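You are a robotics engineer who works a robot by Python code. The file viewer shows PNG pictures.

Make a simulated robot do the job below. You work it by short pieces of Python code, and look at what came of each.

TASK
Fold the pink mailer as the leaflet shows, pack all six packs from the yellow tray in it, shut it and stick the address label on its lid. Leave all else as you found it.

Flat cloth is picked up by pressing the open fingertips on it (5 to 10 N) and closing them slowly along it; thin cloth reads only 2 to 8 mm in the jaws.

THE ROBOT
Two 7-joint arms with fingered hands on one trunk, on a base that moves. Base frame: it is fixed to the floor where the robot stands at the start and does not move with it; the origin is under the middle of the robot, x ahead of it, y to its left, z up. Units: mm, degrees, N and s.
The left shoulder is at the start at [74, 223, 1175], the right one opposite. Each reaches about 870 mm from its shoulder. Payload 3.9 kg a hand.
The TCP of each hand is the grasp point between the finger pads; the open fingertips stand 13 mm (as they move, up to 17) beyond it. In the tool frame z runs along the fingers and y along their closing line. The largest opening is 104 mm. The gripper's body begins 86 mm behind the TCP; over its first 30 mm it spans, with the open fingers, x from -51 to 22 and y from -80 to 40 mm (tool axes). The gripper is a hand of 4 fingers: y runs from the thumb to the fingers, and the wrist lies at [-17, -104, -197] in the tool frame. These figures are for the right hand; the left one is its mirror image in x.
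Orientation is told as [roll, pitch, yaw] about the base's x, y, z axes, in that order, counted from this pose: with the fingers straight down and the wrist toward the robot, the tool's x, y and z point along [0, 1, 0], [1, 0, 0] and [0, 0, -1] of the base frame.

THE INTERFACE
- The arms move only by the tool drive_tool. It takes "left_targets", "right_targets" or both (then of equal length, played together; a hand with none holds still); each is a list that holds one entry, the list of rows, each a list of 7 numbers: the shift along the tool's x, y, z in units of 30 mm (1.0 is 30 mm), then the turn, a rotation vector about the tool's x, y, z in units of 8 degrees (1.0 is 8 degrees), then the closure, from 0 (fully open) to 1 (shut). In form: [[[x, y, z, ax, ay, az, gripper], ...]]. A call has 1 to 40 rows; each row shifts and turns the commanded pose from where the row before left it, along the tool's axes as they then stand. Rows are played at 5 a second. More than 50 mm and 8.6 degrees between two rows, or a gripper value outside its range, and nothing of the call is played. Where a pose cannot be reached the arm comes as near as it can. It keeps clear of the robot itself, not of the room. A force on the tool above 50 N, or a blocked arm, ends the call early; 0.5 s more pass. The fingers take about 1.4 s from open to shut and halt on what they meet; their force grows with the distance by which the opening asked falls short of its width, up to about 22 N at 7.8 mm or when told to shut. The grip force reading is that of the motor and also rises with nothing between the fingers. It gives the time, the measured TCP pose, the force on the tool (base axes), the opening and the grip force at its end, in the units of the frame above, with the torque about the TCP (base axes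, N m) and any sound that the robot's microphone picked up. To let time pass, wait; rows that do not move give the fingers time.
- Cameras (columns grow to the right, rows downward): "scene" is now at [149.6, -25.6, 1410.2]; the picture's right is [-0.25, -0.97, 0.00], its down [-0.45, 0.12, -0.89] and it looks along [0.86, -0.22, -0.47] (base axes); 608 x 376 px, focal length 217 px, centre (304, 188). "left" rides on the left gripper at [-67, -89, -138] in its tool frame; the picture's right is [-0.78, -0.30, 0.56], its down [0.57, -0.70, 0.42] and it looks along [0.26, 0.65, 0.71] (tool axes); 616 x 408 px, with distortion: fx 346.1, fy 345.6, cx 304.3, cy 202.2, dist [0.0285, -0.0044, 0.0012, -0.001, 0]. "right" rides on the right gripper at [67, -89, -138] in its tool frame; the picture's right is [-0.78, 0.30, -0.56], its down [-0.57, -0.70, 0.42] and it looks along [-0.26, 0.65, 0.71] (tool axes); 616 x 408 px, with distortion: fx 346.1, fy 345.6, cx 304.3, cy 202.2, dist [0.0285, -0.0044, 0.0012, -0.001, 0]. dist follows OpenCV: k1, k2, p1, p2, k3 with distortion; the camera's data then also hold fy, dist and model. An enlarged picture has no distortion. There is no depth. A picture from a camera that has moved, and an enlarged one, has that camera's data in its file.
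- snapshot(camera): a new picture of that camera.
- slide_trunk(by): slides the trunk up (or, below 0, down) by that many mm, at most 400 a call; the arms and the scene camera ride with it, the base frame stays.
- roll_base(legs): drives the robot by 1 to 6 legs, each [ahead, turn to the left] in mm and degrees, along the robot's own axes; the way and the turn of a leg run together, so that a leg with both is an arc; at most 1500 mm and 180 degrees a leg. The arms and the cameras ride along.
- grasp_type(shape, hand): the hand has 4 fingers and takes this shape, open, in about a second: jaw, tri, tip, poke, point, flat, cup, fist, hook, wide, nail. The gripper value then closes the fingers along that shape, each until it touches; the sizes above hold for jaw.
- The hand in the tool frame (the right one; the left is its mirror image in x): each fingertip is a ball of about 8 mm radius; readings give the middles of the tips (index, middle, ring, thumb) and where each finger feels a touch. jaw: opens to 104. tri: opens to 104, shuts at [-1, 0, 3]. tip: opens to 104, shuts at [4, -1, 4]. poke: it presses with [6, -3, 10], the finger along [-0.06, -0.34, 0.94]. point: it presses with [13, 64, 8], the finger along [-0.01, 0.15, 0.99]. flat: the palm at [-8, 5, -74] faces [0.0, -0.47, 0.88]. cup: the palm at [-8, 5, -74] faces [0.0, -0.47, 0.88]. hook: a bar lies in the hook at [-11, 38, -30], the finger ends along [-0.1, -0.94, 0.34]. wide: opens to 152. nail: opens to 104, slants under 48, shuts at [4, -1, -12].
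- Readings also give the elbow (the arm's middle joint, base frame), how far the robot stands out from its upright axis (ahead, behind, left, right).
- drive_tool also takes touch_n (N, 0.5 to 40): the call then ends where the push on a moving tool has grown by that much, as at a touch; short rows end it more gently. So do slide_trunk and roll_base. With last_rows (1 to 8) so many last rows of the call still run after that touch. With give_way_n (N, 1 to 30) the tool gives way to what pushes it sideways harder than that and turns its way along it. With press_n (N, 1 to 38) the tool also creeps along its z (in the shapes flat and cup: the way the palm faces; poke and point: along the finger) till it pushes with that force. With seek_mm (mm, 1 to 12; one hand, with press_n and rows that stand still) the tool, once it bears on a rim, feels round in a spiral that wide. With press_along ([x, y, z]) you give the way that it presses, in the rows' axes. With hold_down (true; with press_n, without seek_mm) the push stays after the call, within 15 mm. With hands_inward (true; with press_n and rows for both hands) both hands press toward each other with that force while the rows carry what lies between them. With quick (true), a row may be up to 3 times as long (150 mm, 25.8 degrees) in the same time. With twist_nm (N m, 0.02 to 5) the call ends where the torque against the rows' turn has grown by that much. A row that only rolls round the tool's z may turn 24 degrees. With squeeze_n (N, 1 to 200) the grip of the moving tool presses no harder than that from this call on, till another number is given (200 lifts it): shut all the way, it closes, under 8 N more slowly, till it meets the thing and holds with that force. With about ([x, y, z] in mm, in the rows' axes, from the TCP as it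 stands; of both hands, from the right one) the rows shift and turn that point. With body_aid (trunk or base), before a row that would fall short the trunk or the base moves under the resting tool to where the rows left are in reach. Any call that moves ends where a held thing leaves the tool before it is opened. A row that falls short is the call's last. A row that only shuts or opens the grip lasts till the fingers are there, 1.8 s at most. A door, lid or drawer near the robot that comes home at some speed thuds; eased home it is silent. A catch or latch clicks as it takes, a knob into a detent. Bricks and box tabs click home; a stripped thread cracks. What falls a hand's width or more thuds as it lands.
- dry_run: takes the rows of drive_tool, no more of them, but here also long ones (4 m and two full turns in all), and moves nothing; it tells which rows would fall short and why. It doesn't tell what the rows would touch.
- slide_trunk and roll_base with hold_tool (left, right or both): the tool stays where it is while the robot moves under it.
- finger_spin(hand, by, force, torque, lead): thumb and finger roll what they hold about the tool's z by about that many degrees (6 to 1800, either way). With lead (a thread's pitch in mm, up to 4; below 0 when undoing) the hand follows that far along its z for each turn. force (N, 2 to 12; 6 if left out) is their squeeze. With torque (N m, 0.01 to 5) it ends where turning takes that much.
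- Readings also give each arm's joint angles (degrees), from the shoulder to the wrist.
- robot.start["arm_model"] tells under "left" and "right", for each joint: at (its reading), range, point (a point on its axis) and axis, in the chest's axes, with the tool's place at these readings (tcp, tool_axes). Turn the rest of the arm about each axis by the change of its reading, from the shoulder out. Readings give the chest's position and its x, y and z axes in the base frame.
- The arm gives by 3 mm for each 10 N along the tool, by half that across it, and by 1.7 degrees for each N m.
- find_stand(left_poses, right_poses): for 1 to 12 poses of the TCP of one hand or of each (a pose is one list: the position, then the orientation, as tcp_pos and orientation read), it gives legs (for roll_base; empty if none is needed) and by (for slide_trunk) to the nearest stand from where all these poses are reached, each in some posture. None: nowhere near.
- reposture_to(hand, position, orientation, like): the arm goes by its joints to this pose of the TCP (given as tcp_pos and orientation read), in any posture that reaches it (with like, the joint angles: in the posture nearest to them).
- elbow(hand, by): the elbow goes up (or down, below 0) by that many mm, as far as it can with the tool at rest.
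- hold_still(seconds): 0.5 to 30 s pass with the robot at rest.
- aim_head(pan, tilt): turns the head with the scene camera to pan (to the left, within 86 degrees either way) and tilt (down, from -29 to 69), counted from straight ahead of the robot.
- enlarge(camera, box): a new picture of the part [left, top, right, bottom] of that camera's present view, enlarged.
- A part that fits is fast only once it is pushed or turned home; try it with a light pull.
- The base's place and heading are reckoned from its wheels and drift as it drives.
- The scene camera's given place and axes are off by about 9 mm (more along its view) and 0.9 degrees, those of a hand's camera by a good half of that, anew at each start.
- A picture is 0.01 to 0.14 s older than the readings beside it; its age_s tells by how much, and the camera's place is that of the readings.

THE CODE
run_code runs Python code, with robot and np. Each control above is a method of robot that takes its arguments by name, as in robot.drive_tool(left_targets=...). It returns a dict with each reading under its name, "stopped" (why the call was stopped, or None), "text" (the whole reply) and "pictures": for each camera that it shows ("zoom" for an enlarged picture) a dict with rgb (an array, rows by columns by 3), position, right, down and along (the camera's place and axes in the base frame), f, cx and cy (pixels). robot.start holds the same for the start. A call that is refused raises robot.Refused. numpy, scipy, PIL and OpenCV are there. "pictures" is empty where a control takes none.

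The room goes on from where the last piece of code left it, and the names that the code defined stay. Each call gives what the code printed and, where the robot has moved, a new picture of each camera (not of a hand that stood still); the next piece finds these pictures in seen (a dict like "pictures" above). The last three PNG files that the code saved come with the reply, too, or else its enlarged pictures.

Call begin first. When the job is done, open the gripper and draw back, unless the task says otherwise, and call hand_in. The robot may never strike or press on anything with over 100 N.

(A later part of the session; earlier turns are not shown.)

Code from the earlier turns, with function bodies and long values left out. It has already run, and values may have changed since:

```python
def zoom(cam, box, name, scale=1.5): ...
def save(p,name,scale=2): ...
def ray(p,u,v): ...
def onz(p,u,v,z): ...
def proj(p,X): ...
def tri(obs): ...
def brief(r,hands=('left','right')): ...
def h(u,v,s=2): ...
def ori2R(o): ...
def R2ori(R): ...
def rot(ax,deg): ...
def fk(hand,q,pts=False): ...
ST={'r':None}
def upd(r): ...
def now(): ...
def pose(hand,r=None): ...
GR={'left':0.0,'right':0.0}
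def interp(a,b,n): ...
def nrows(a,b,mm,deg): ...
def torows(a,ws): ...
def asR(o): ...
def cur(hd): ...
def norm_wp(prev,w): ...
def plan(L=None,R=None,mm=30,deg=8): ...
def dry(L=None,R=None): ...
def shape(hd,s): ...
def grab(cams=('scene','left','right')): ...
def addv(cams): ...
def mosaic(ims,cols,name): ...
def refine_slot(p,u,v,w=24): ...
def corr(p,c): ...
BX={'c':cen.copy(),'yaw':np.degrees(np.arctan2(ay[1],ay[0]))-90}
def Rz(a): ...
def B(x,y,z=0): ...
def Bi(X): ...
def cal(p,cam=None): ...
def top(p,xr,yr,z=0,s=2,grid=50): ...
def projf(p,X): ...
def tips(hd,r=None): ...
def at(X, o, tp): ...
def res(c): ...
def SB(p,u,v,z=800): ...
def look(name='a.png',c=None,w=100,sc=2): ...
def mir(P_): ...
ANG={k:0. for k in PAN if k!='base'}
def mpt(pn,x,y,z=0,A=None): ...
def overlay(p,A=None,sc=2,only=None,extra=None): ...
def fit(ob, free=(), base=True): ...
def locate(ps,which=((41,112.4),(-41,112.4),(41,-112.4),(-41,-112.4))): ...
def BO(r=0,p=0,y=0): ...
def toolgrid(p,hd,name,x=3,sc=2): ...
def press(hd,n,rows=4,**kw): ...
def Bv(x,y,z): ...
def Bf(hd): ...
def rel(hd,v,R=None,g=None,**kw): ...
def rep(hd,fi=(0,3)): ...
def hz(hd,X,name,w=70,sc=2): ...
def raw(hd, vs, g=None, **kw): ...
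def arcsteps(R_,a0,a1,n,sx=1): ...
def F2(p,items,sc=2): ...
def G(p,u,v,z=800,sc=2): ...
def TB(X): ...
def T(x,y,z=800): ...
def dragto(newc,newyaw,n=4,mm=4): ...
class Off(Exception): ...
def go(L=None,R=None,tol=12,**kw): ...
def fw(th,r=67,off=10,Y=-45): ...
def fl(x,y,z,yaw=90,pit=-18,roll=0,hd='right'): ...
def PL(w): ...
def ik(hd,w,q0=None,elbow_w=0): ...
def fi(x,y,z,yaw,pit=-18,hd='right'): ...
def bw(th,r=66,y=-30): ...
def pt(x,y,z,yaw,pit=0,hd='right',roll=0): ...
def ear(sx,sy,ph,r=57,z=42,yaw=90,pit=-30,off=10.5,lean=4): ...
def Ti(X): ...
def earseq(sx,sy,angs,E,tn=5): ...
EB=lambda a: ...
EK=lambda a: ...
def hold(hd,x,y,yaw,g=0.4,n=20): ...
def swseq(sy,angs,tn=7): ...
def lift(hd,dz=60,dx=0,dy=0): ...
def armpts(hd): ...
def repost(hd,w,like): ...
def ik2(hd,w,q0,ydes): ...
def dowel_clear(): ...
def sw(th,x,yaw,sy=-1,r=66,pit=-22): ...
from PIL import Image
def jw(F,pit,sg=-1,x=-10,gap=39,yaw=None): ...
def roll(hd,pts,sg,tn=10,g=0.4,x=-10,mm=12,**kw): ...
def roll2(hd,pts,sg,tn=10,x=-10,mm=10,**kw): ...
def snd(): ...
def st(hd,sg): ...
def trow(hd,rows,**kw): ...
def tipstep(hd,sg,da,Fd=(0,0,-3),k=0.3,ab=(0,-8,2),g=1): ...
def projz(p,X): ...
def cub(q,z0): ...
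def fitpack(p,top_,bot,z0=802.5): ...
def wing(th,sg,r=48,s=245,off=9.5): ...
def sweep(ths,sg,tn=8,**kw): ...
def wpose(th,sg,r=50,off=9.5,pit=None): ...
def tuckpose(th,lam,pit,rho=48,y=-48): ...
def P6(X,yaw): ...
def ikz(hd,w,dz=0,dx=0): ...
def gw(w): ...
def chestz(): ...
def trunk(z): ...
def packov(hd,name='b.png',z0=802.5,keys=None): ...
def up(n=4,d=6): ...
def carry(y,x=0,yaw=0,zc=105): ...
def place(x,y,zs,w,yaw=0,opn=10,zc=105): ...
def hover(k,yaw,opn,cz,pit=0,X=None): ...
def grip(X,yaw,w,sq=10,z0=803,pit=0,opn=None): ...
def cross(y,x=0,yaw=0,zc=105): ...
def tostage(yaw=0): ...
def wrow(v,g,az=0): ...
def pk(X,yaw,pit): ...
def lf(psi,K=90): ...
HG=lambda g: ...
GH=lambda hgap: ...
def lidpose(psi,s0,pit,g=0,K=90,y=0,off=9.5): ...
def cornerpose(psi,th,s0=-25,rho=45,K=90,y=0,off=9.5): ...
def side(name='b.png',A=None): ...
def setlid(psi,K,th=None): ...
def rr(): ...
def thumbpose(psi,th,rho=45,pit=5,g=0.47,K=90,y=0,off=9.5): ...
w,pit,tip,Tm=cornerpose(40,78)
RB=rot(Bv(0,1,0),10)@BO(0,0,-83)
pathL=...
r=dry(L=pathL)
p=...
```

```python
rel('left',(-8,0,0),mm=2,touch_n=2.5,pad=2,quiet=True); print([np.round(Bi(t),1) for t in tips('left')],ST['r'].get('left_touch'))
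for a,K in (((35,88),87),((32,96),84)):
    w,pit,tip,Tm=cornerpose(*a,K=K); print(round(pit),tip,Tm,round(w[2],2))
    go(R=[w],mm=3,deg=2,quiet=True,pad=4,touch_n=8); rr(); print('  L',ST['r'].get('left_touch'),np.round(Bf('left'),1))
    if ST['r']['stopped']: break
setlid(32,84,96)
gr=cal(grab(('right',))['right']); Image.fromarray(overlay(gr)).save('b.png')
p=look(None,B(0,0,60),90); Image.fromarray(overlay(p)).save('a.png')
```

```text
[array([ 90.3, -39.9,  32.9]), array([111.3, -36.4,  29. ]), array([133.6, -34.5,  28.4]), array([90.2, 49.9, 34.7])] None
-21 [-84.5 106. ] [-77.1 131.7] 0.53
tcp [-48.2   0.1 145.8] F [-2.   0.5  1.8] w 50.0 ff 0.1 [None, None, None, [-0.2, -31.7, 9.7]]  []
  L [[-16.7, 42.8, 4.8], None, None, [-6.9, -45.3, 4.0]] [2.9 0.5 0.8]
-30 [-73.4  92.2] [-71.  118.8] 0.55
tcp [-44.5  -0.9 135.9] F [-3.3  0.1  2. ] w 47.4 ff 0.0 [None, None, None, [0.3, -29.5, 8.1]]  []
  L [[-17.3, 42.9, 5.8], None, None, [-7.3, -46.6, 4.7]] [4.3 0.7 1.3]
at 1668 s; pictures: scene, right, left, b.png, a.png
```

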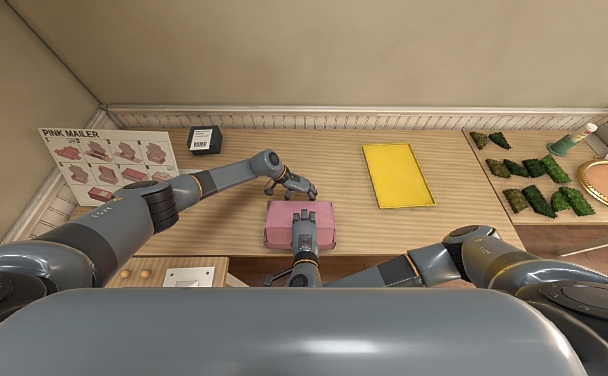

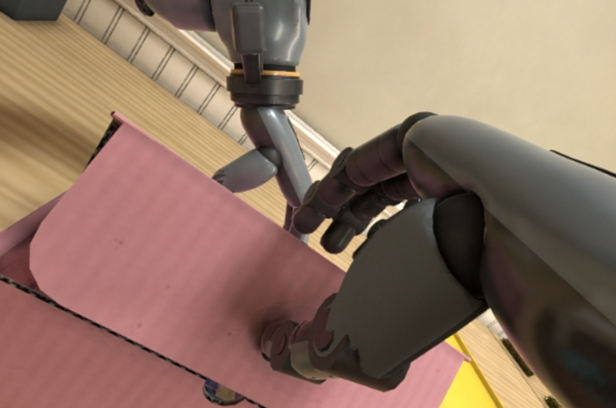

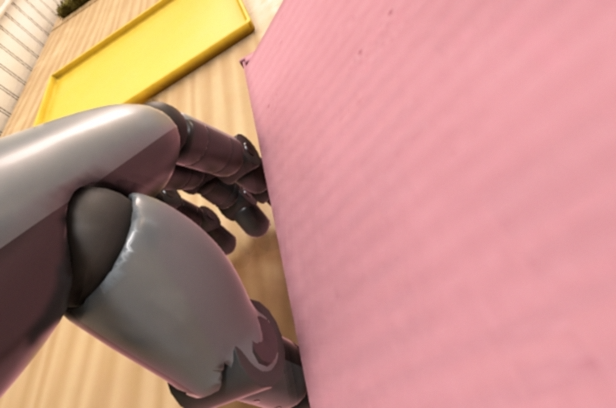

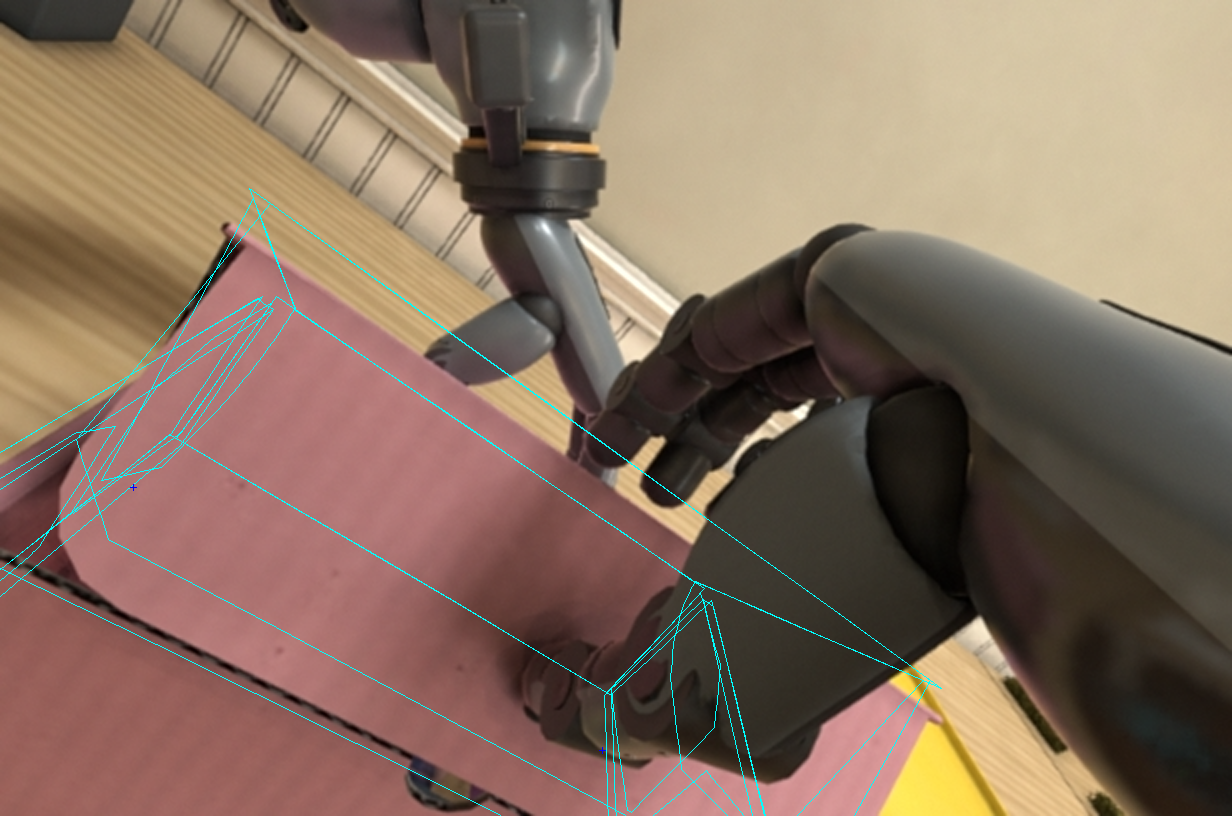

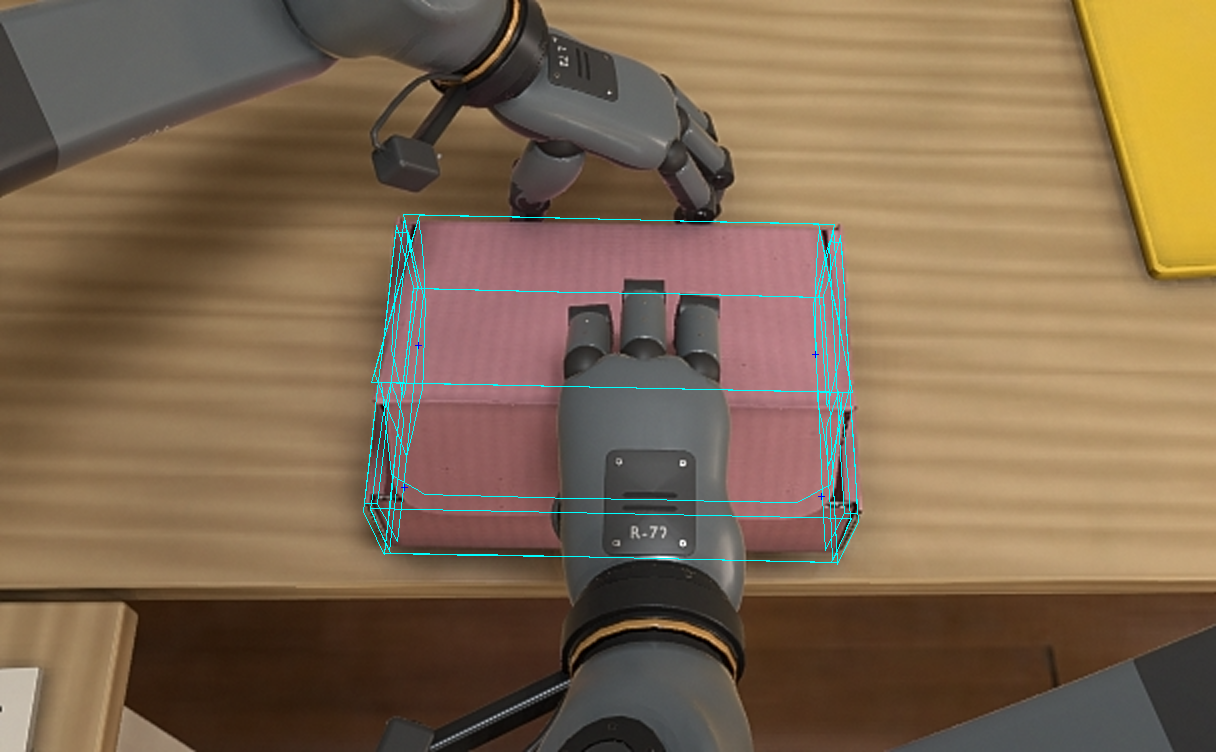

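```python
ob=F2(gr,[((226,226),'lid',(302.5,107.5)),((943,720),'lid',(302.5,-107.5)),((90,594),'tuck',(373,88)),((445,772),'F',(-152,0))])+F2(p,[((374,497),'F',(-152,116)),((854,507),'F',(-152,-116)),((388,546),'base',(-76.5,118)),((836,552),'base',(-76.5,-118)),((377,401),'lid',(302.5,107.5)),((857,408),'lid',(302.5,-107.5)),((420,508),'tuck',(373,88)),((808,515),'tuck',(373,-88)),((418,220),'lid',(152.5,107.5)),((826,227),'lid',(152.5,-107.5))])
fit(ob,free=['K','lid','tuck','F']); print(BX,180-ANG['K']-ANG['lid'],'tip',mpt('tuck',373,0),'Ftop',mpt('F',-152,0),'crease',mpt('lid',302.5,0))
print([np.round(Bi(t),1) for t in tips('right')])
Image.fromarray(overlay(gr)).save('b.png')
z=hz('right',B(-76,60,78),'c.png',w=100)
z=look('a.png',B(-76,90,78),30)
```

```text
fit: shift [ 4.1 -2.4  0.4] {'K': 89.7, 'lid': 61.1, 'tuck': 94.8, 'F': 90.9} res [ 0.5 -0.5 -1.7  0.7 -2.4 -3.7  4.9  0.2  0.6  1.3  0.6 -0.1  1.7 -0.1  1.6  0.2 -0.5  0.8 -0.5  1.1  4.9  1.3 -3.9  0.6  1.4  0.3 -2.5  0.1]
{'c': array([962.3, 165.8, 802. ]), 'yaw': np.float64(-7.106583107801343)} 29.211627343138822 tip [-83.1   0.   85. ] Ftop [-75.3   0.   75.5] crease [-54.    0.  149.2]
[array([-20.6,  11. , 146.6]), array([-20.2,  -9.6, 148.2]), array([-20.8, -30.5, 151.1]), array([-75.6,   1.8, 116.2])]
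at 1668 s; pictures: b.png, c.png, a.png
```

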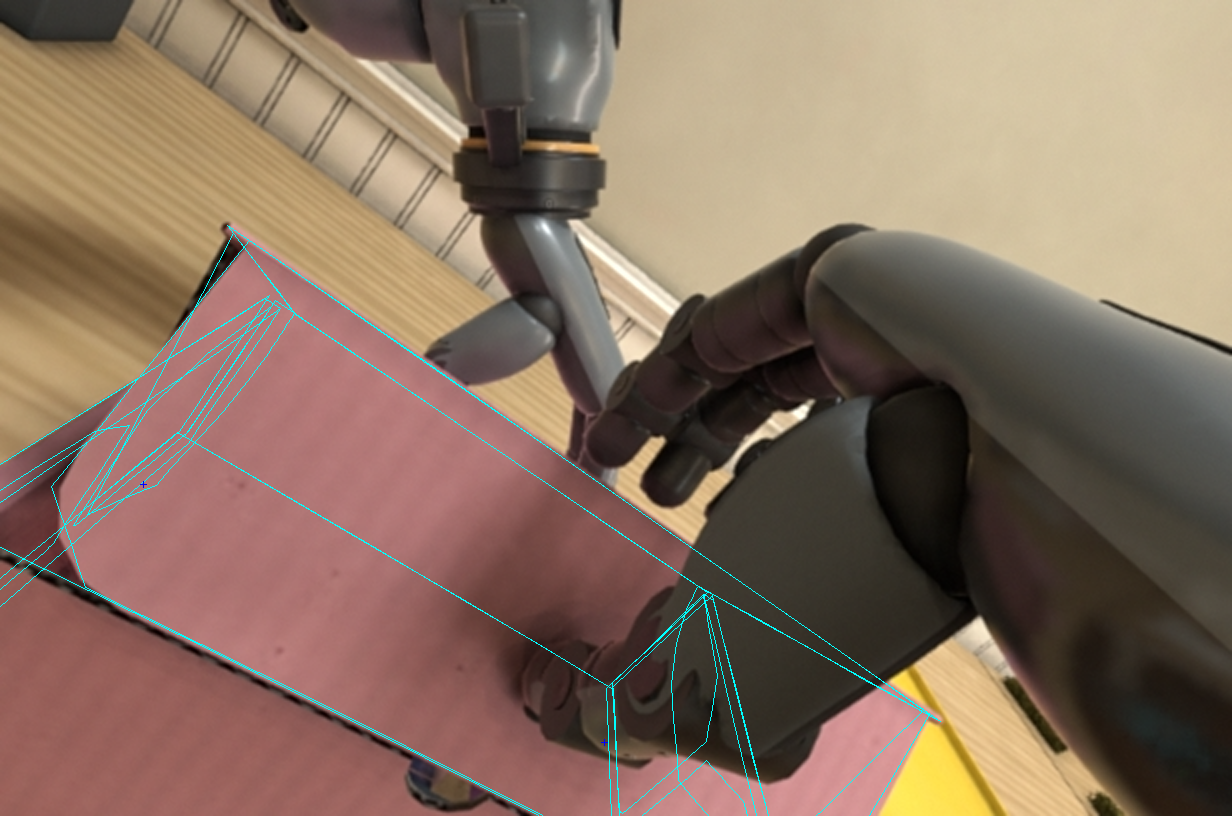

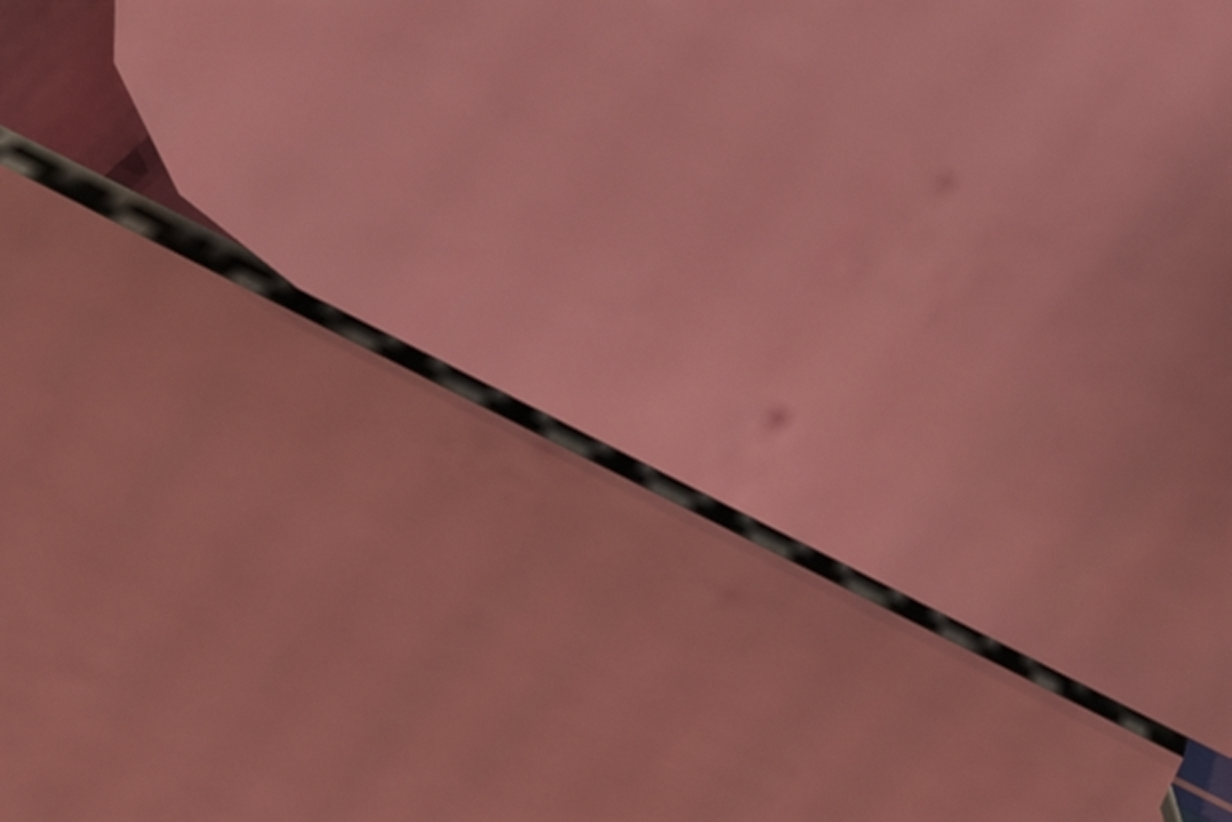

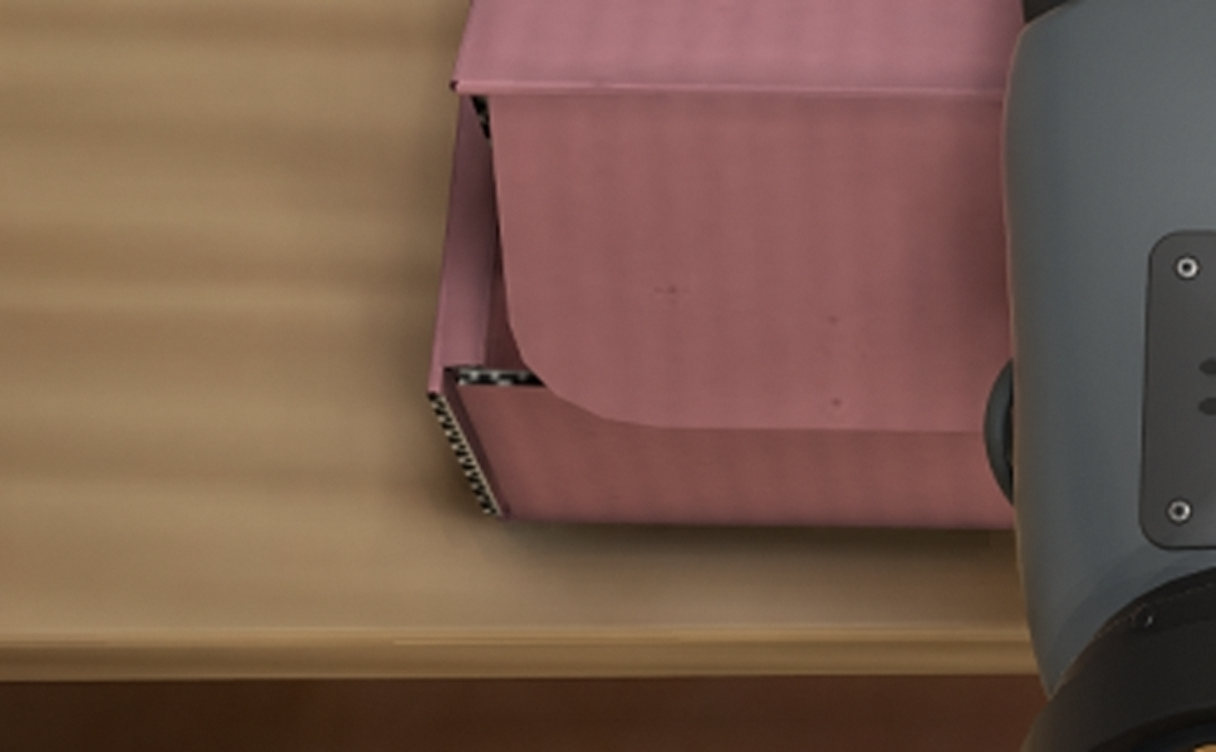

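```python
raw('right',[(1,0,0.2)]*7+[(0,0,0)]*4,touch_n=8); rr(); print('  L',ST['r'].get('left_touch'),np.round(Bf('left'),1))
gr=cal(grab(('right',))['right']); save(gr,'b.png')
p=look('a.png',B(0,0,60),70)
z=look('c.png',B(-76,90,78),30)
```

```text
tcp [-43.7   0.2 137.2] F [-3.5  0.1  2.1] w 45.4 ff 0.0 [None, None, None, [0.1, -26.2, 7.2]]  []
  L [[-16.7, 41.4, 6.1], None, None, [-7.5, -42.3, 5.3]] [3.2 1.2 0.3]
at 1671 s; pictures: scene, right, b.png, a.png, c.png
```

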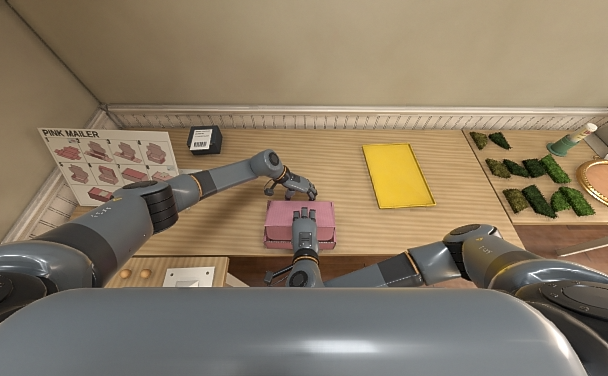

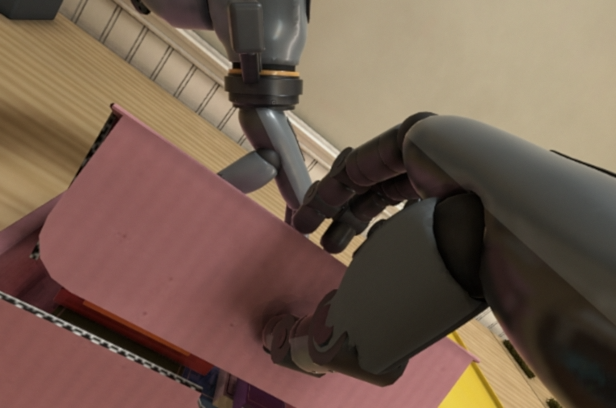

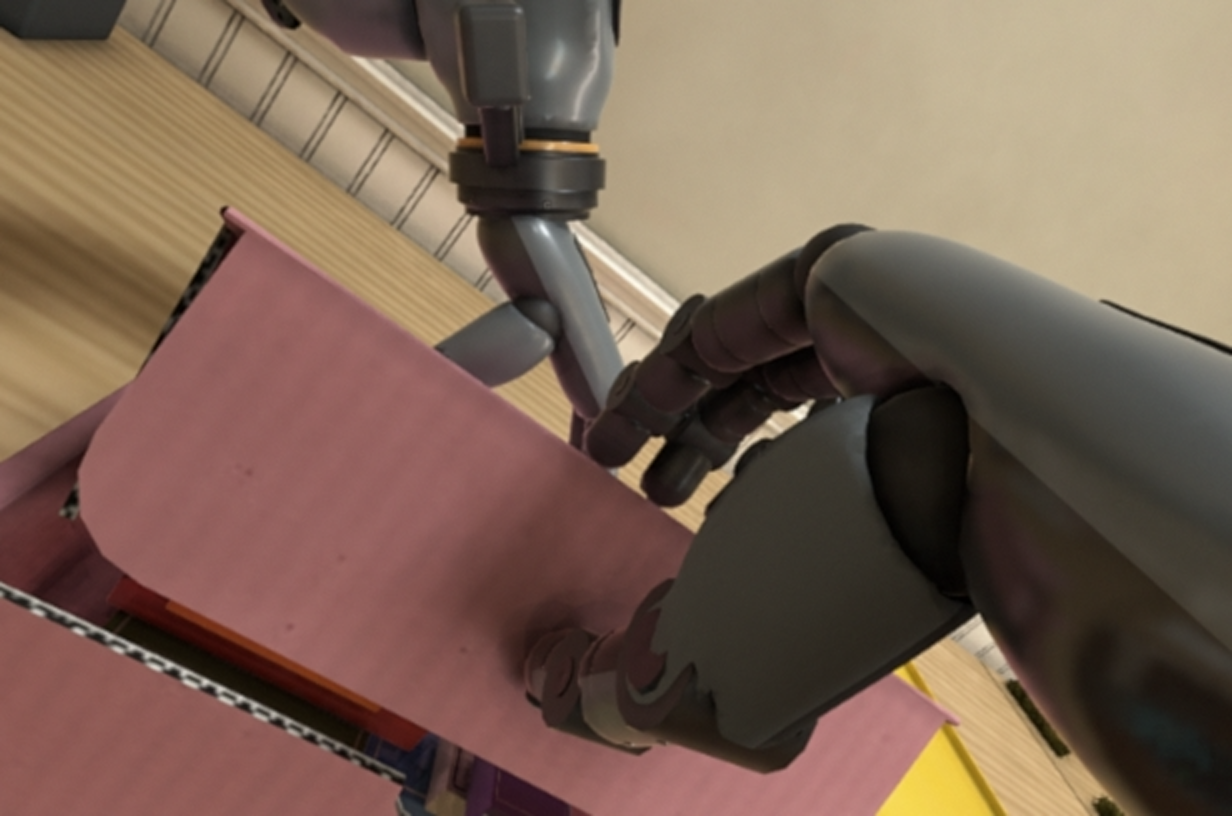

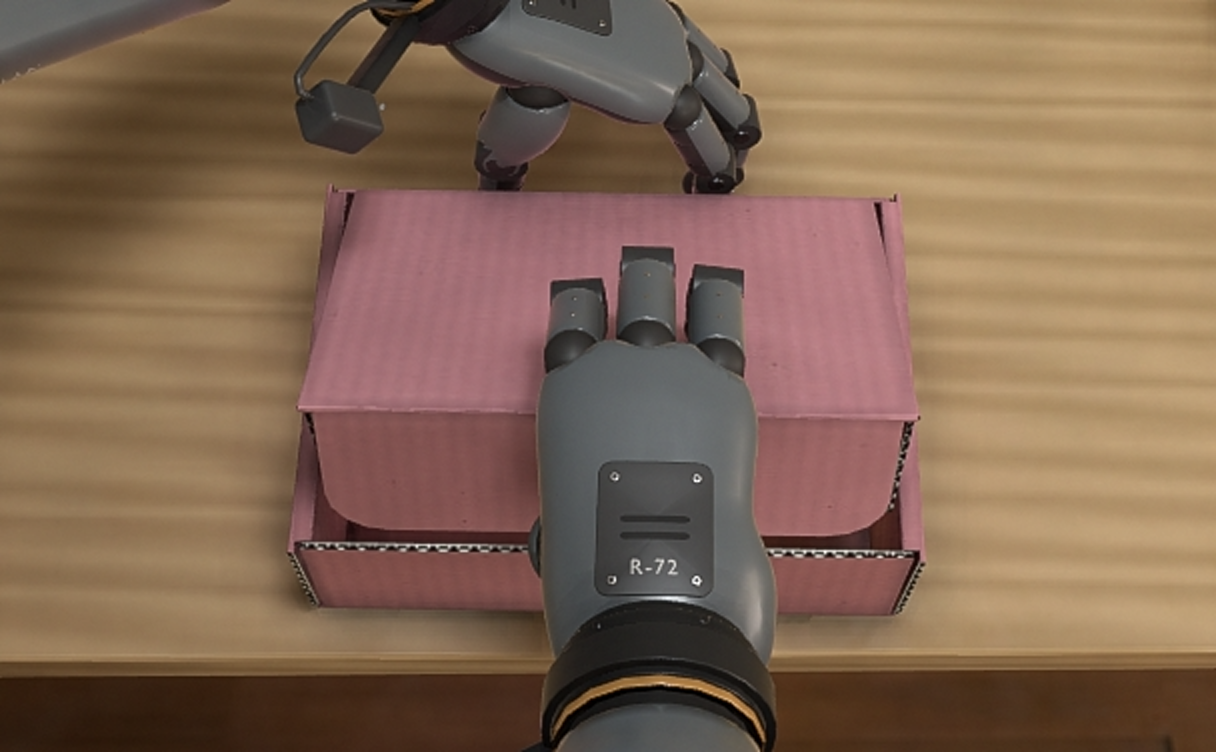

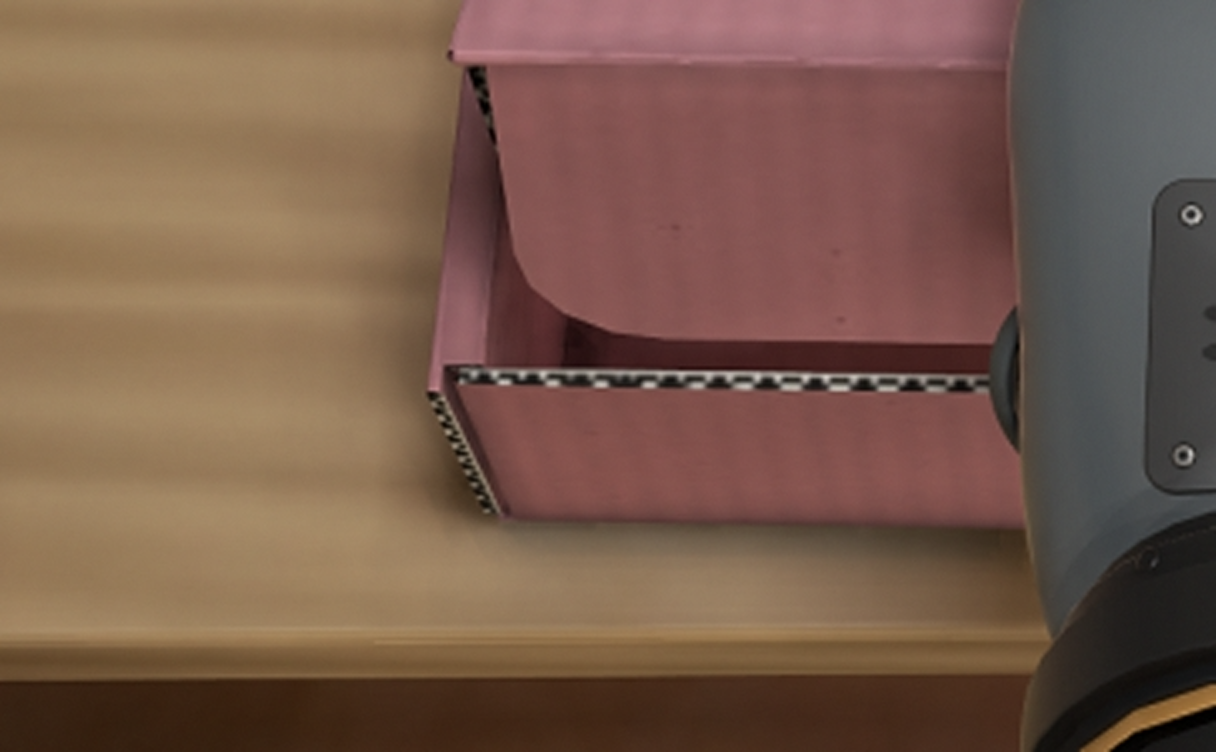

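```python
ob=F2(gr,[((226,211),'lid',(302.5,107.5)),((958,722),'lid',(302.5,-107.5)),((116,574),'tuck',(373,88)),((440,797),'F',(-152,0))])+F2(p,[((297,546),'F',(-152,116)),((921,555),'F',(-152,-116)),((316,605),'base',(-76.5,118)),((896,614),'base',(-76.5,-118)),((302,408),'lid',(302.5,107.5)),((916,417),'lid',(302.5,-107.5)),((365,527),'tuck',(373,88)),((850,536),'tuck',(373,-88)),((354,192),'lid',(152.5,107.5)),((877,200),'lid',(152.5,-107.5))])
fit(ob,free=['K','lid','tuck','F']); print(BX,180-ANG['K']-ANG['lid'],'tip',mpt('tuck',373,0),'Ftop',mpt('F',-152,0),'crease',mpt('lid',302.5,0))
print([np.round(Bi(t),1) for t in tips('right')])
Image.fromarray(overlay(gr)).save('b.png')
```

```text
fit: shift [ 0.6 -0.7  0.1] {'K': 90.0, 'lid': 58.5, 'tuck': 105.7, 'F': 91.3} res [-0.7 -1.3  0.8  0.8 -6.4 -4.3  3.5  1.5  2.5 -0.4 -1.2 -0.6  3.3  0.4  0.9 -0.1 -0.1  0.4  2.8  0.4  4.7 -0.6 -1.5 -1.7  2.9 -1.6 -1.3 -1.6]
{'c': array([962.9, 165.1, 802. ]), 'yaw': np.float64(-7.04933804563215)} 31.539903560660505 tip [-70.6   0.   86.6] Ftop [-74.8   0.   75.5] crease [-51.3   0.  154.5]
[array([-16.1,  10.5, 147.9]), array([-15.8, -10.1, 149.5]), array([-16.5, -30.9, 152.4]), array([-70. ,   0.4, 119.1])]
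at 1671 s; pictures: b.png
```

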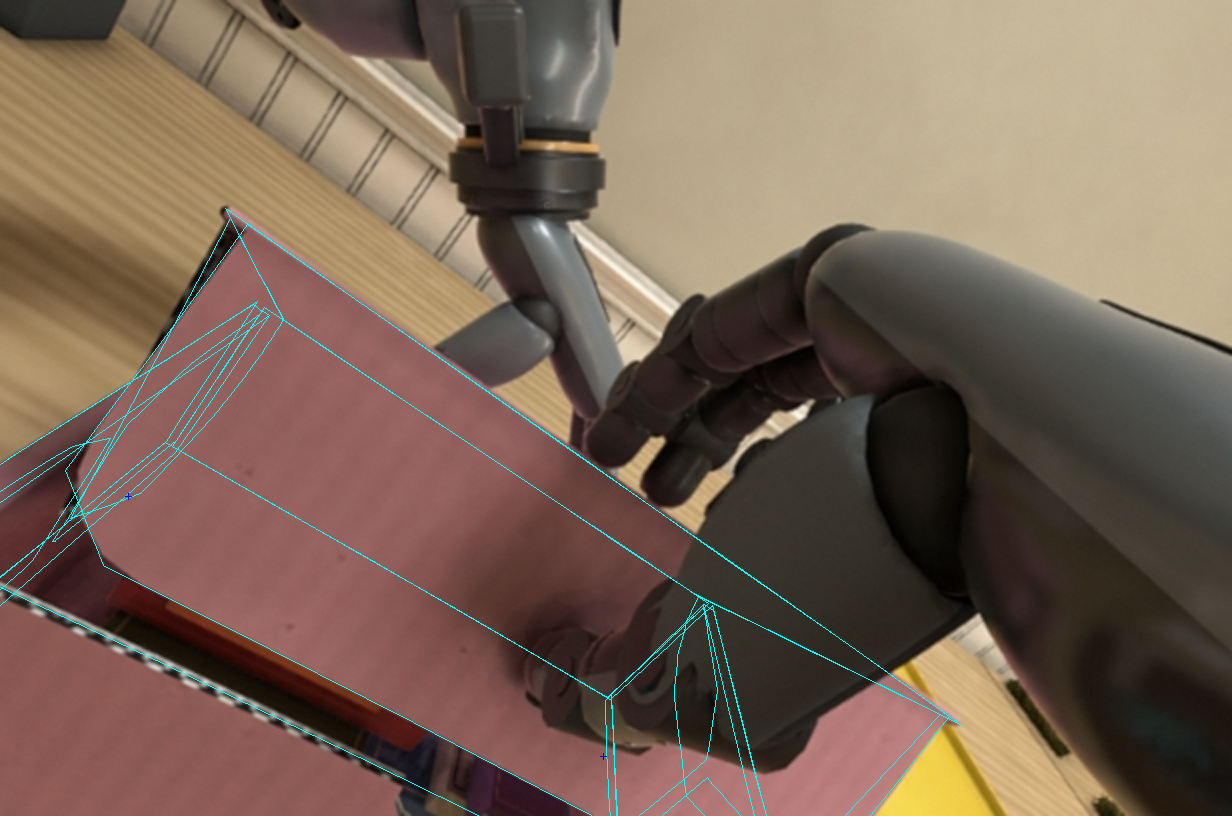

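```python
raw('right',[(0.5,0,0)]*2+[(0,0,0)]*2)
def swing(d,H=(76.5,76),g=None,**kw):
    P,R=pose('right'); Hh=B(H[0],Bi(P)[1],H[1]); n=max(1,int(abs(d))); W=[]
    for i in range(1,n+1):
        Q=rot(Bv(0,-1,0),d*i/n); W.append((Hh+Q@(P-Hh),Q@R,GR['right'] if g is None else g))
    return go(R=W,quiet=True,**kw)
swing(8,mm=2,deg=2,touch_n=3,pad=4); rr(); print('  L',ST['r'].get('left_touch'),np.round(Bf('left'),1))
print([np.round(Bi(t),1) for t in tips('right')])
p=look('a.png',B(0,0,60),70)
```

```text
tcp [-50.5   1.3 120.4] F [-2.2 -0.4  1.2] w 46.2 ff 0.0 [None, None, None, [0.2, -28.6, 7.7]]  []
  L [[-17.5, 41.7, 4.4], None, None, [-7.0, -44.0, 4.4]] [2.5 0.1 0.2]
[array([-23.9,  11. , 134.9]), array([-23.9,  -9.6, 136.6]), array([-25.1, -30.5, 139.6]), array([-73.9,   2. ,  98.3])]
at 1676 s; pictures: scene, right, a.png
```

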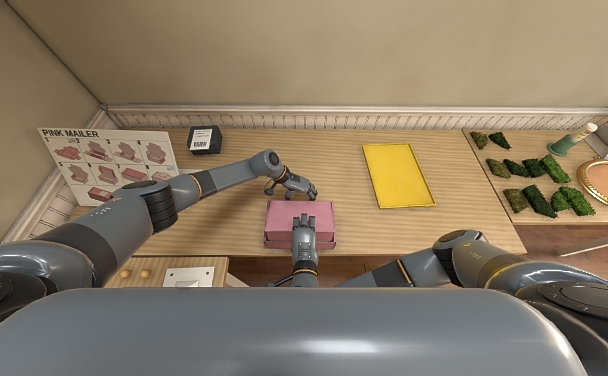

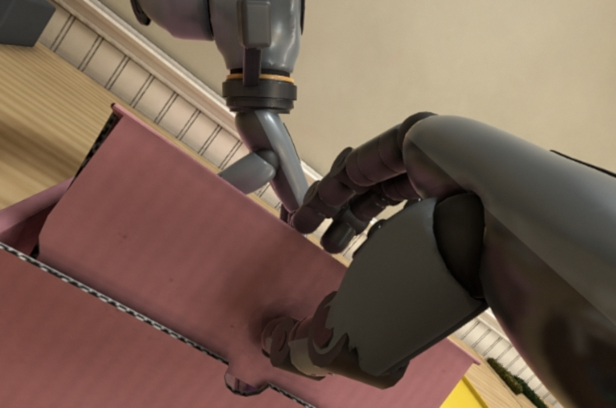

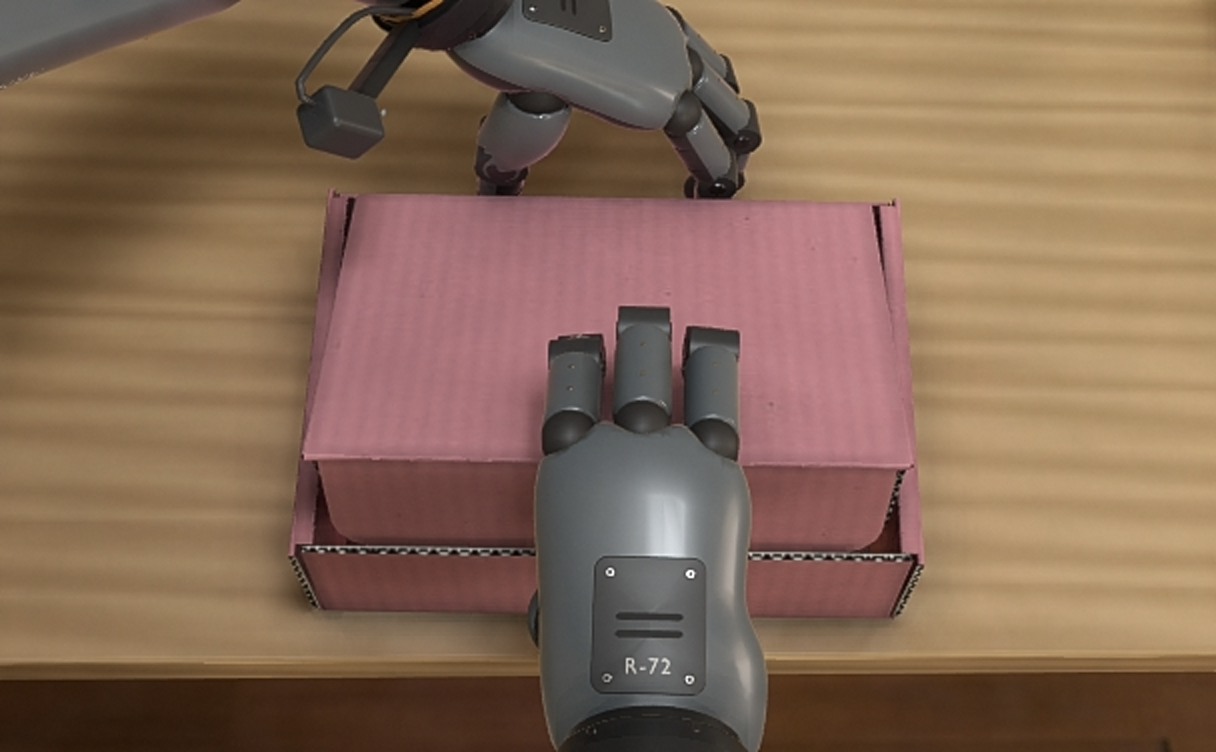

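```python
swing(3,mm=2,deg=2,touch_n=4,pad=2); rr()
t=Bi(tips('right')[3]); swing(-5,H=(t[0],t[2]),mm=2,deg=2,touch_n=4,pad=3); rr()
print([np.round(Bi(t),1) for t in tips('right')])
t=Bi(tips('right')[0]); swing(-24,H=(t[0],t[2]),mm=3,deg=2,pad=3); rr()
print([np.round(Bi(t),1) for t in tips('right')])
p=look('a.png',B(0,0,60),70)
```

```text
tcp [-52.1   2.6 115.1] F [-2.8 -0.7  1.2] w 46.2 ff 0.0 [None, None, None, [-0.2, -27.1, 7.5]]  []
  off right [ 0.3 -1.  -3.3] 0.2
tcp [-49.7   1.7 109.8] F [-2.7 -0.1  1. ] w 46.3 ff 0.0 [None, None, None, [0.3, -27.4, 6.9]]  []
[array([-22.8,  11.6, 123.4]), array([-22.6,  -9. , 125.1]), array([-23.5, -29.9, 128.2]), array([-73.9,   2.2,  88.5])]
  off right [1.1 0.3 3. ] 0.4
tcp [-51.9   2.2 124.9] F [0.6 0.4 1.7] w 46.4 ff 0.1 [None, [-8.3, 30.3, 12.7], None, None]  []
[array([-21.1,  12.5, 127. ]), array([-19.7,  -9.5, 128.4]), array([-20.6, -29.5, 131.2]), array([-82.5,   2.7, 115.1])]
at 1685 s; pictures: scene, right, a.png
```

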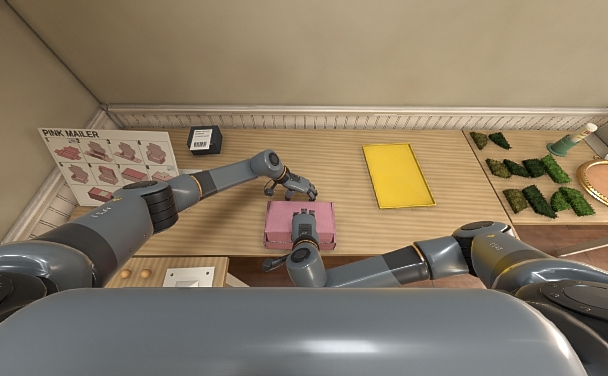

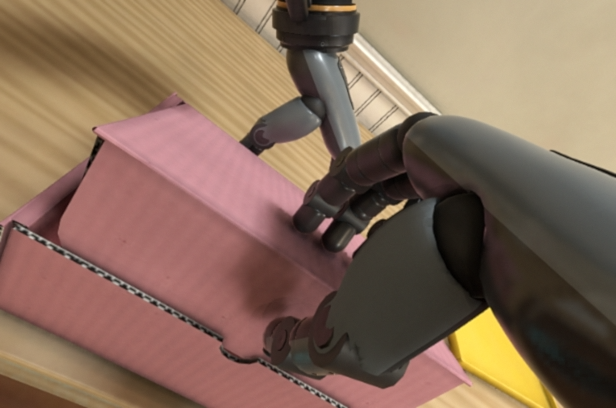

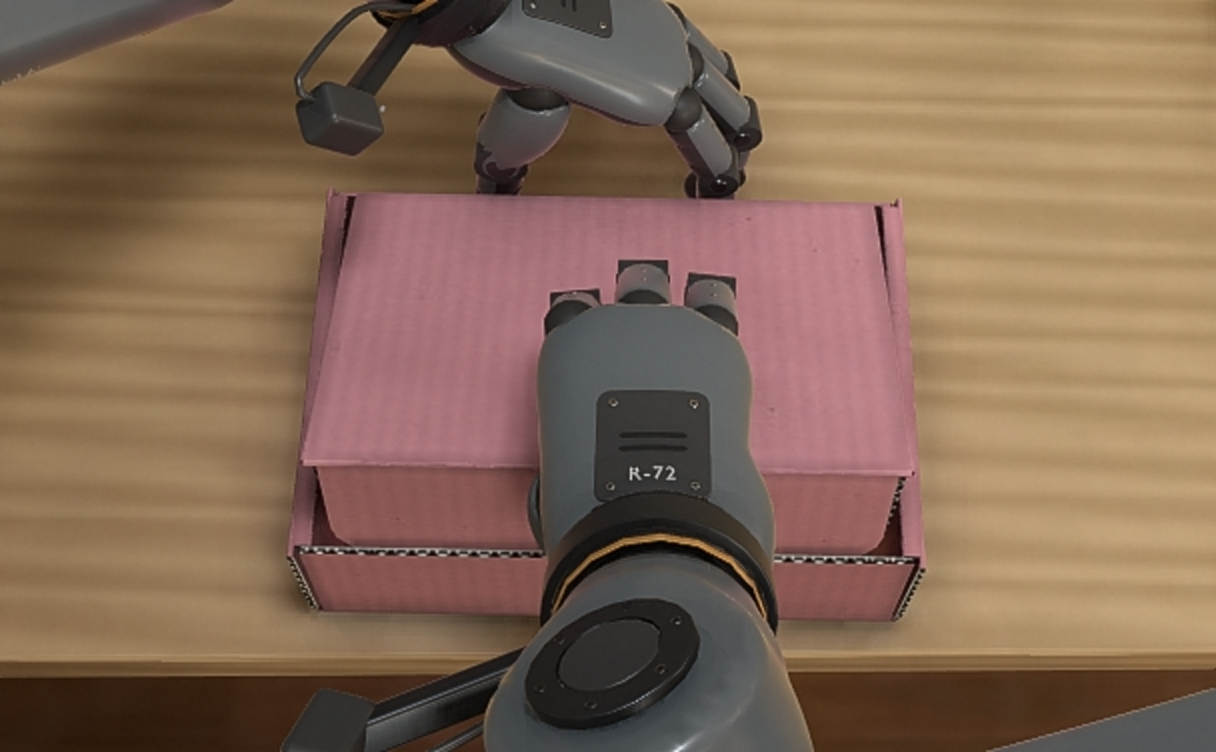

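```python
def fpose(x,z,pit,y=None,g=None):
    R=BO(0,pit,0); ft=np.array(ST['r']['right_fingertips'][1]); y=Bi(pose('right')[0])[1] if y is None else y
    return (B(x,y,z)-R@np.array([0,ft[1],ft[2]]),R,GR['right'] if g is None else g)
for x,z,pit in ((-28,112,-8),(-33,98,-4),(-36,90,-3)):
    go(R=[fpose(x,z,pit)],mm=2,deg=1.5,touch_n=5,pad=3,quiet=True); rr(); print('   ',np.round(Bi(tips('right')[1]),1),'L',ST['r'].get('left_touch'))
    if ST['r']['stopped']: break
p=look('a.png',B(0,0,60),70)
```

```text
tcp [-51.2   2.3 121.7] F [ 0.4 -0.6 -0.4] w 45.9 ff 0.0 None stopped in row 3 (right hand): the force on the to []
    [-20.5  -8.6 124.1] L None
at 1686 s; pictures: scene, a.png
```

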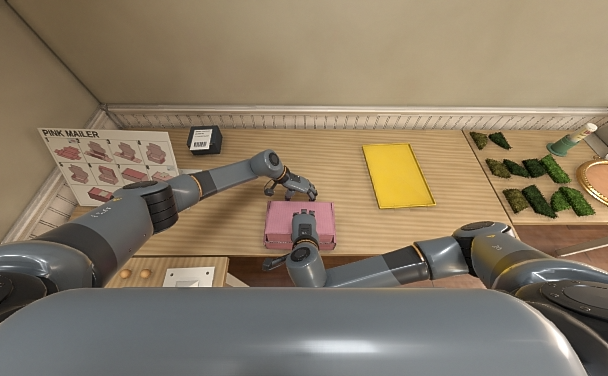

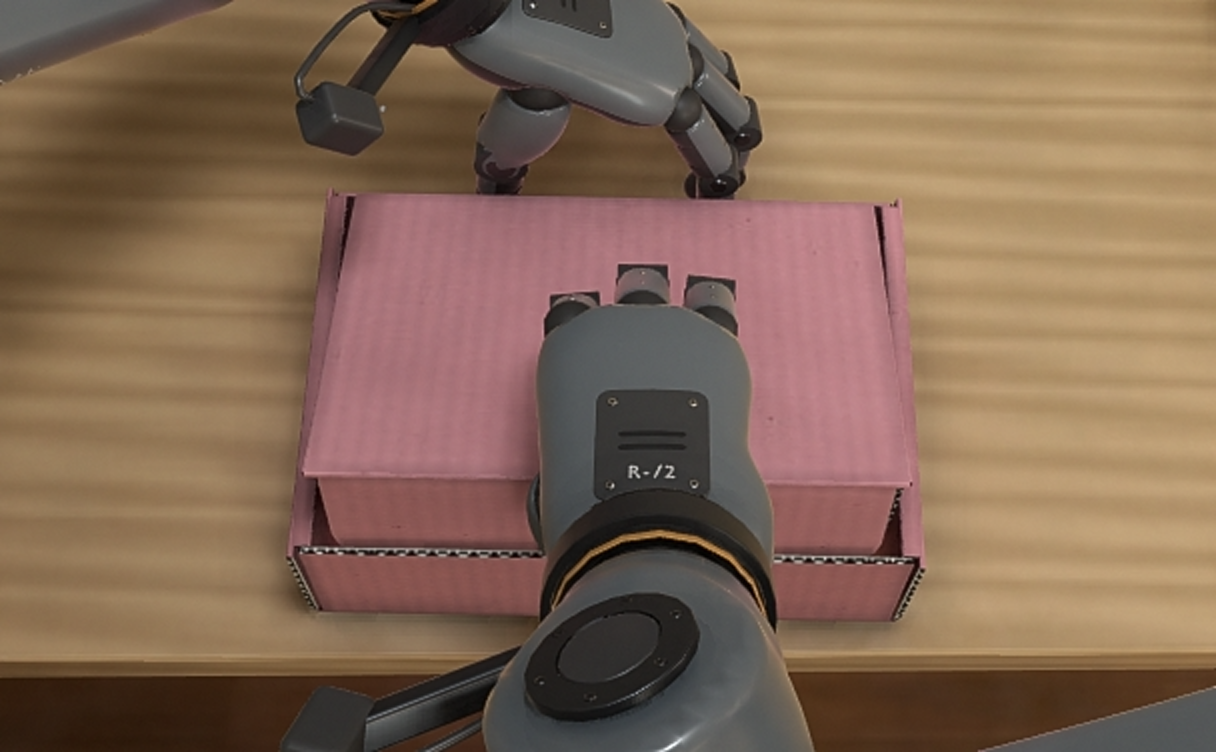

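```python
for x,z,pit in ((-28,112,-8),(-33,98,-4),(-36,90,-3)):
    go(R=[fpose(x,z,pit)],mm=2,deg=1.5,touch_n=14,pad=3,quiet=True); rr(); print('   ',np.round(Bi(tips('right')[1]),1),'L',ST['r'].get('left_touch'))
    if ST['r']['stopped']: break
p=look('a.png',B(0,0,60),70)
```

```text
tcp [-58.6   1.4 113.3] F [1.1 0.1 1.4] w 46.6 ff 0.1 [None, [-12.9, 29.8, 11.5], None, None]  []
    [-27.   -9.9 113.9] L None
tcp [-65.1   2.4 100.4] F [0.8 0.2 2.8] w 46.2 ff 0.2 [None, [-12.1, 30.0, 12.7], None, None]  []
    [-33.8  -8.6  98.8] L None
tcp [-68.    1.9  91.5] F [-0.1  0.2  2.7] w 46.2 ff 0.1 [[13.5, 31.8, 13.3], [-10.9, 29.8, 13.4], None, None]  []
    [-36.7  -9.3  89.3] L None
at 1693 s; pictures: scene, right, a.png
```

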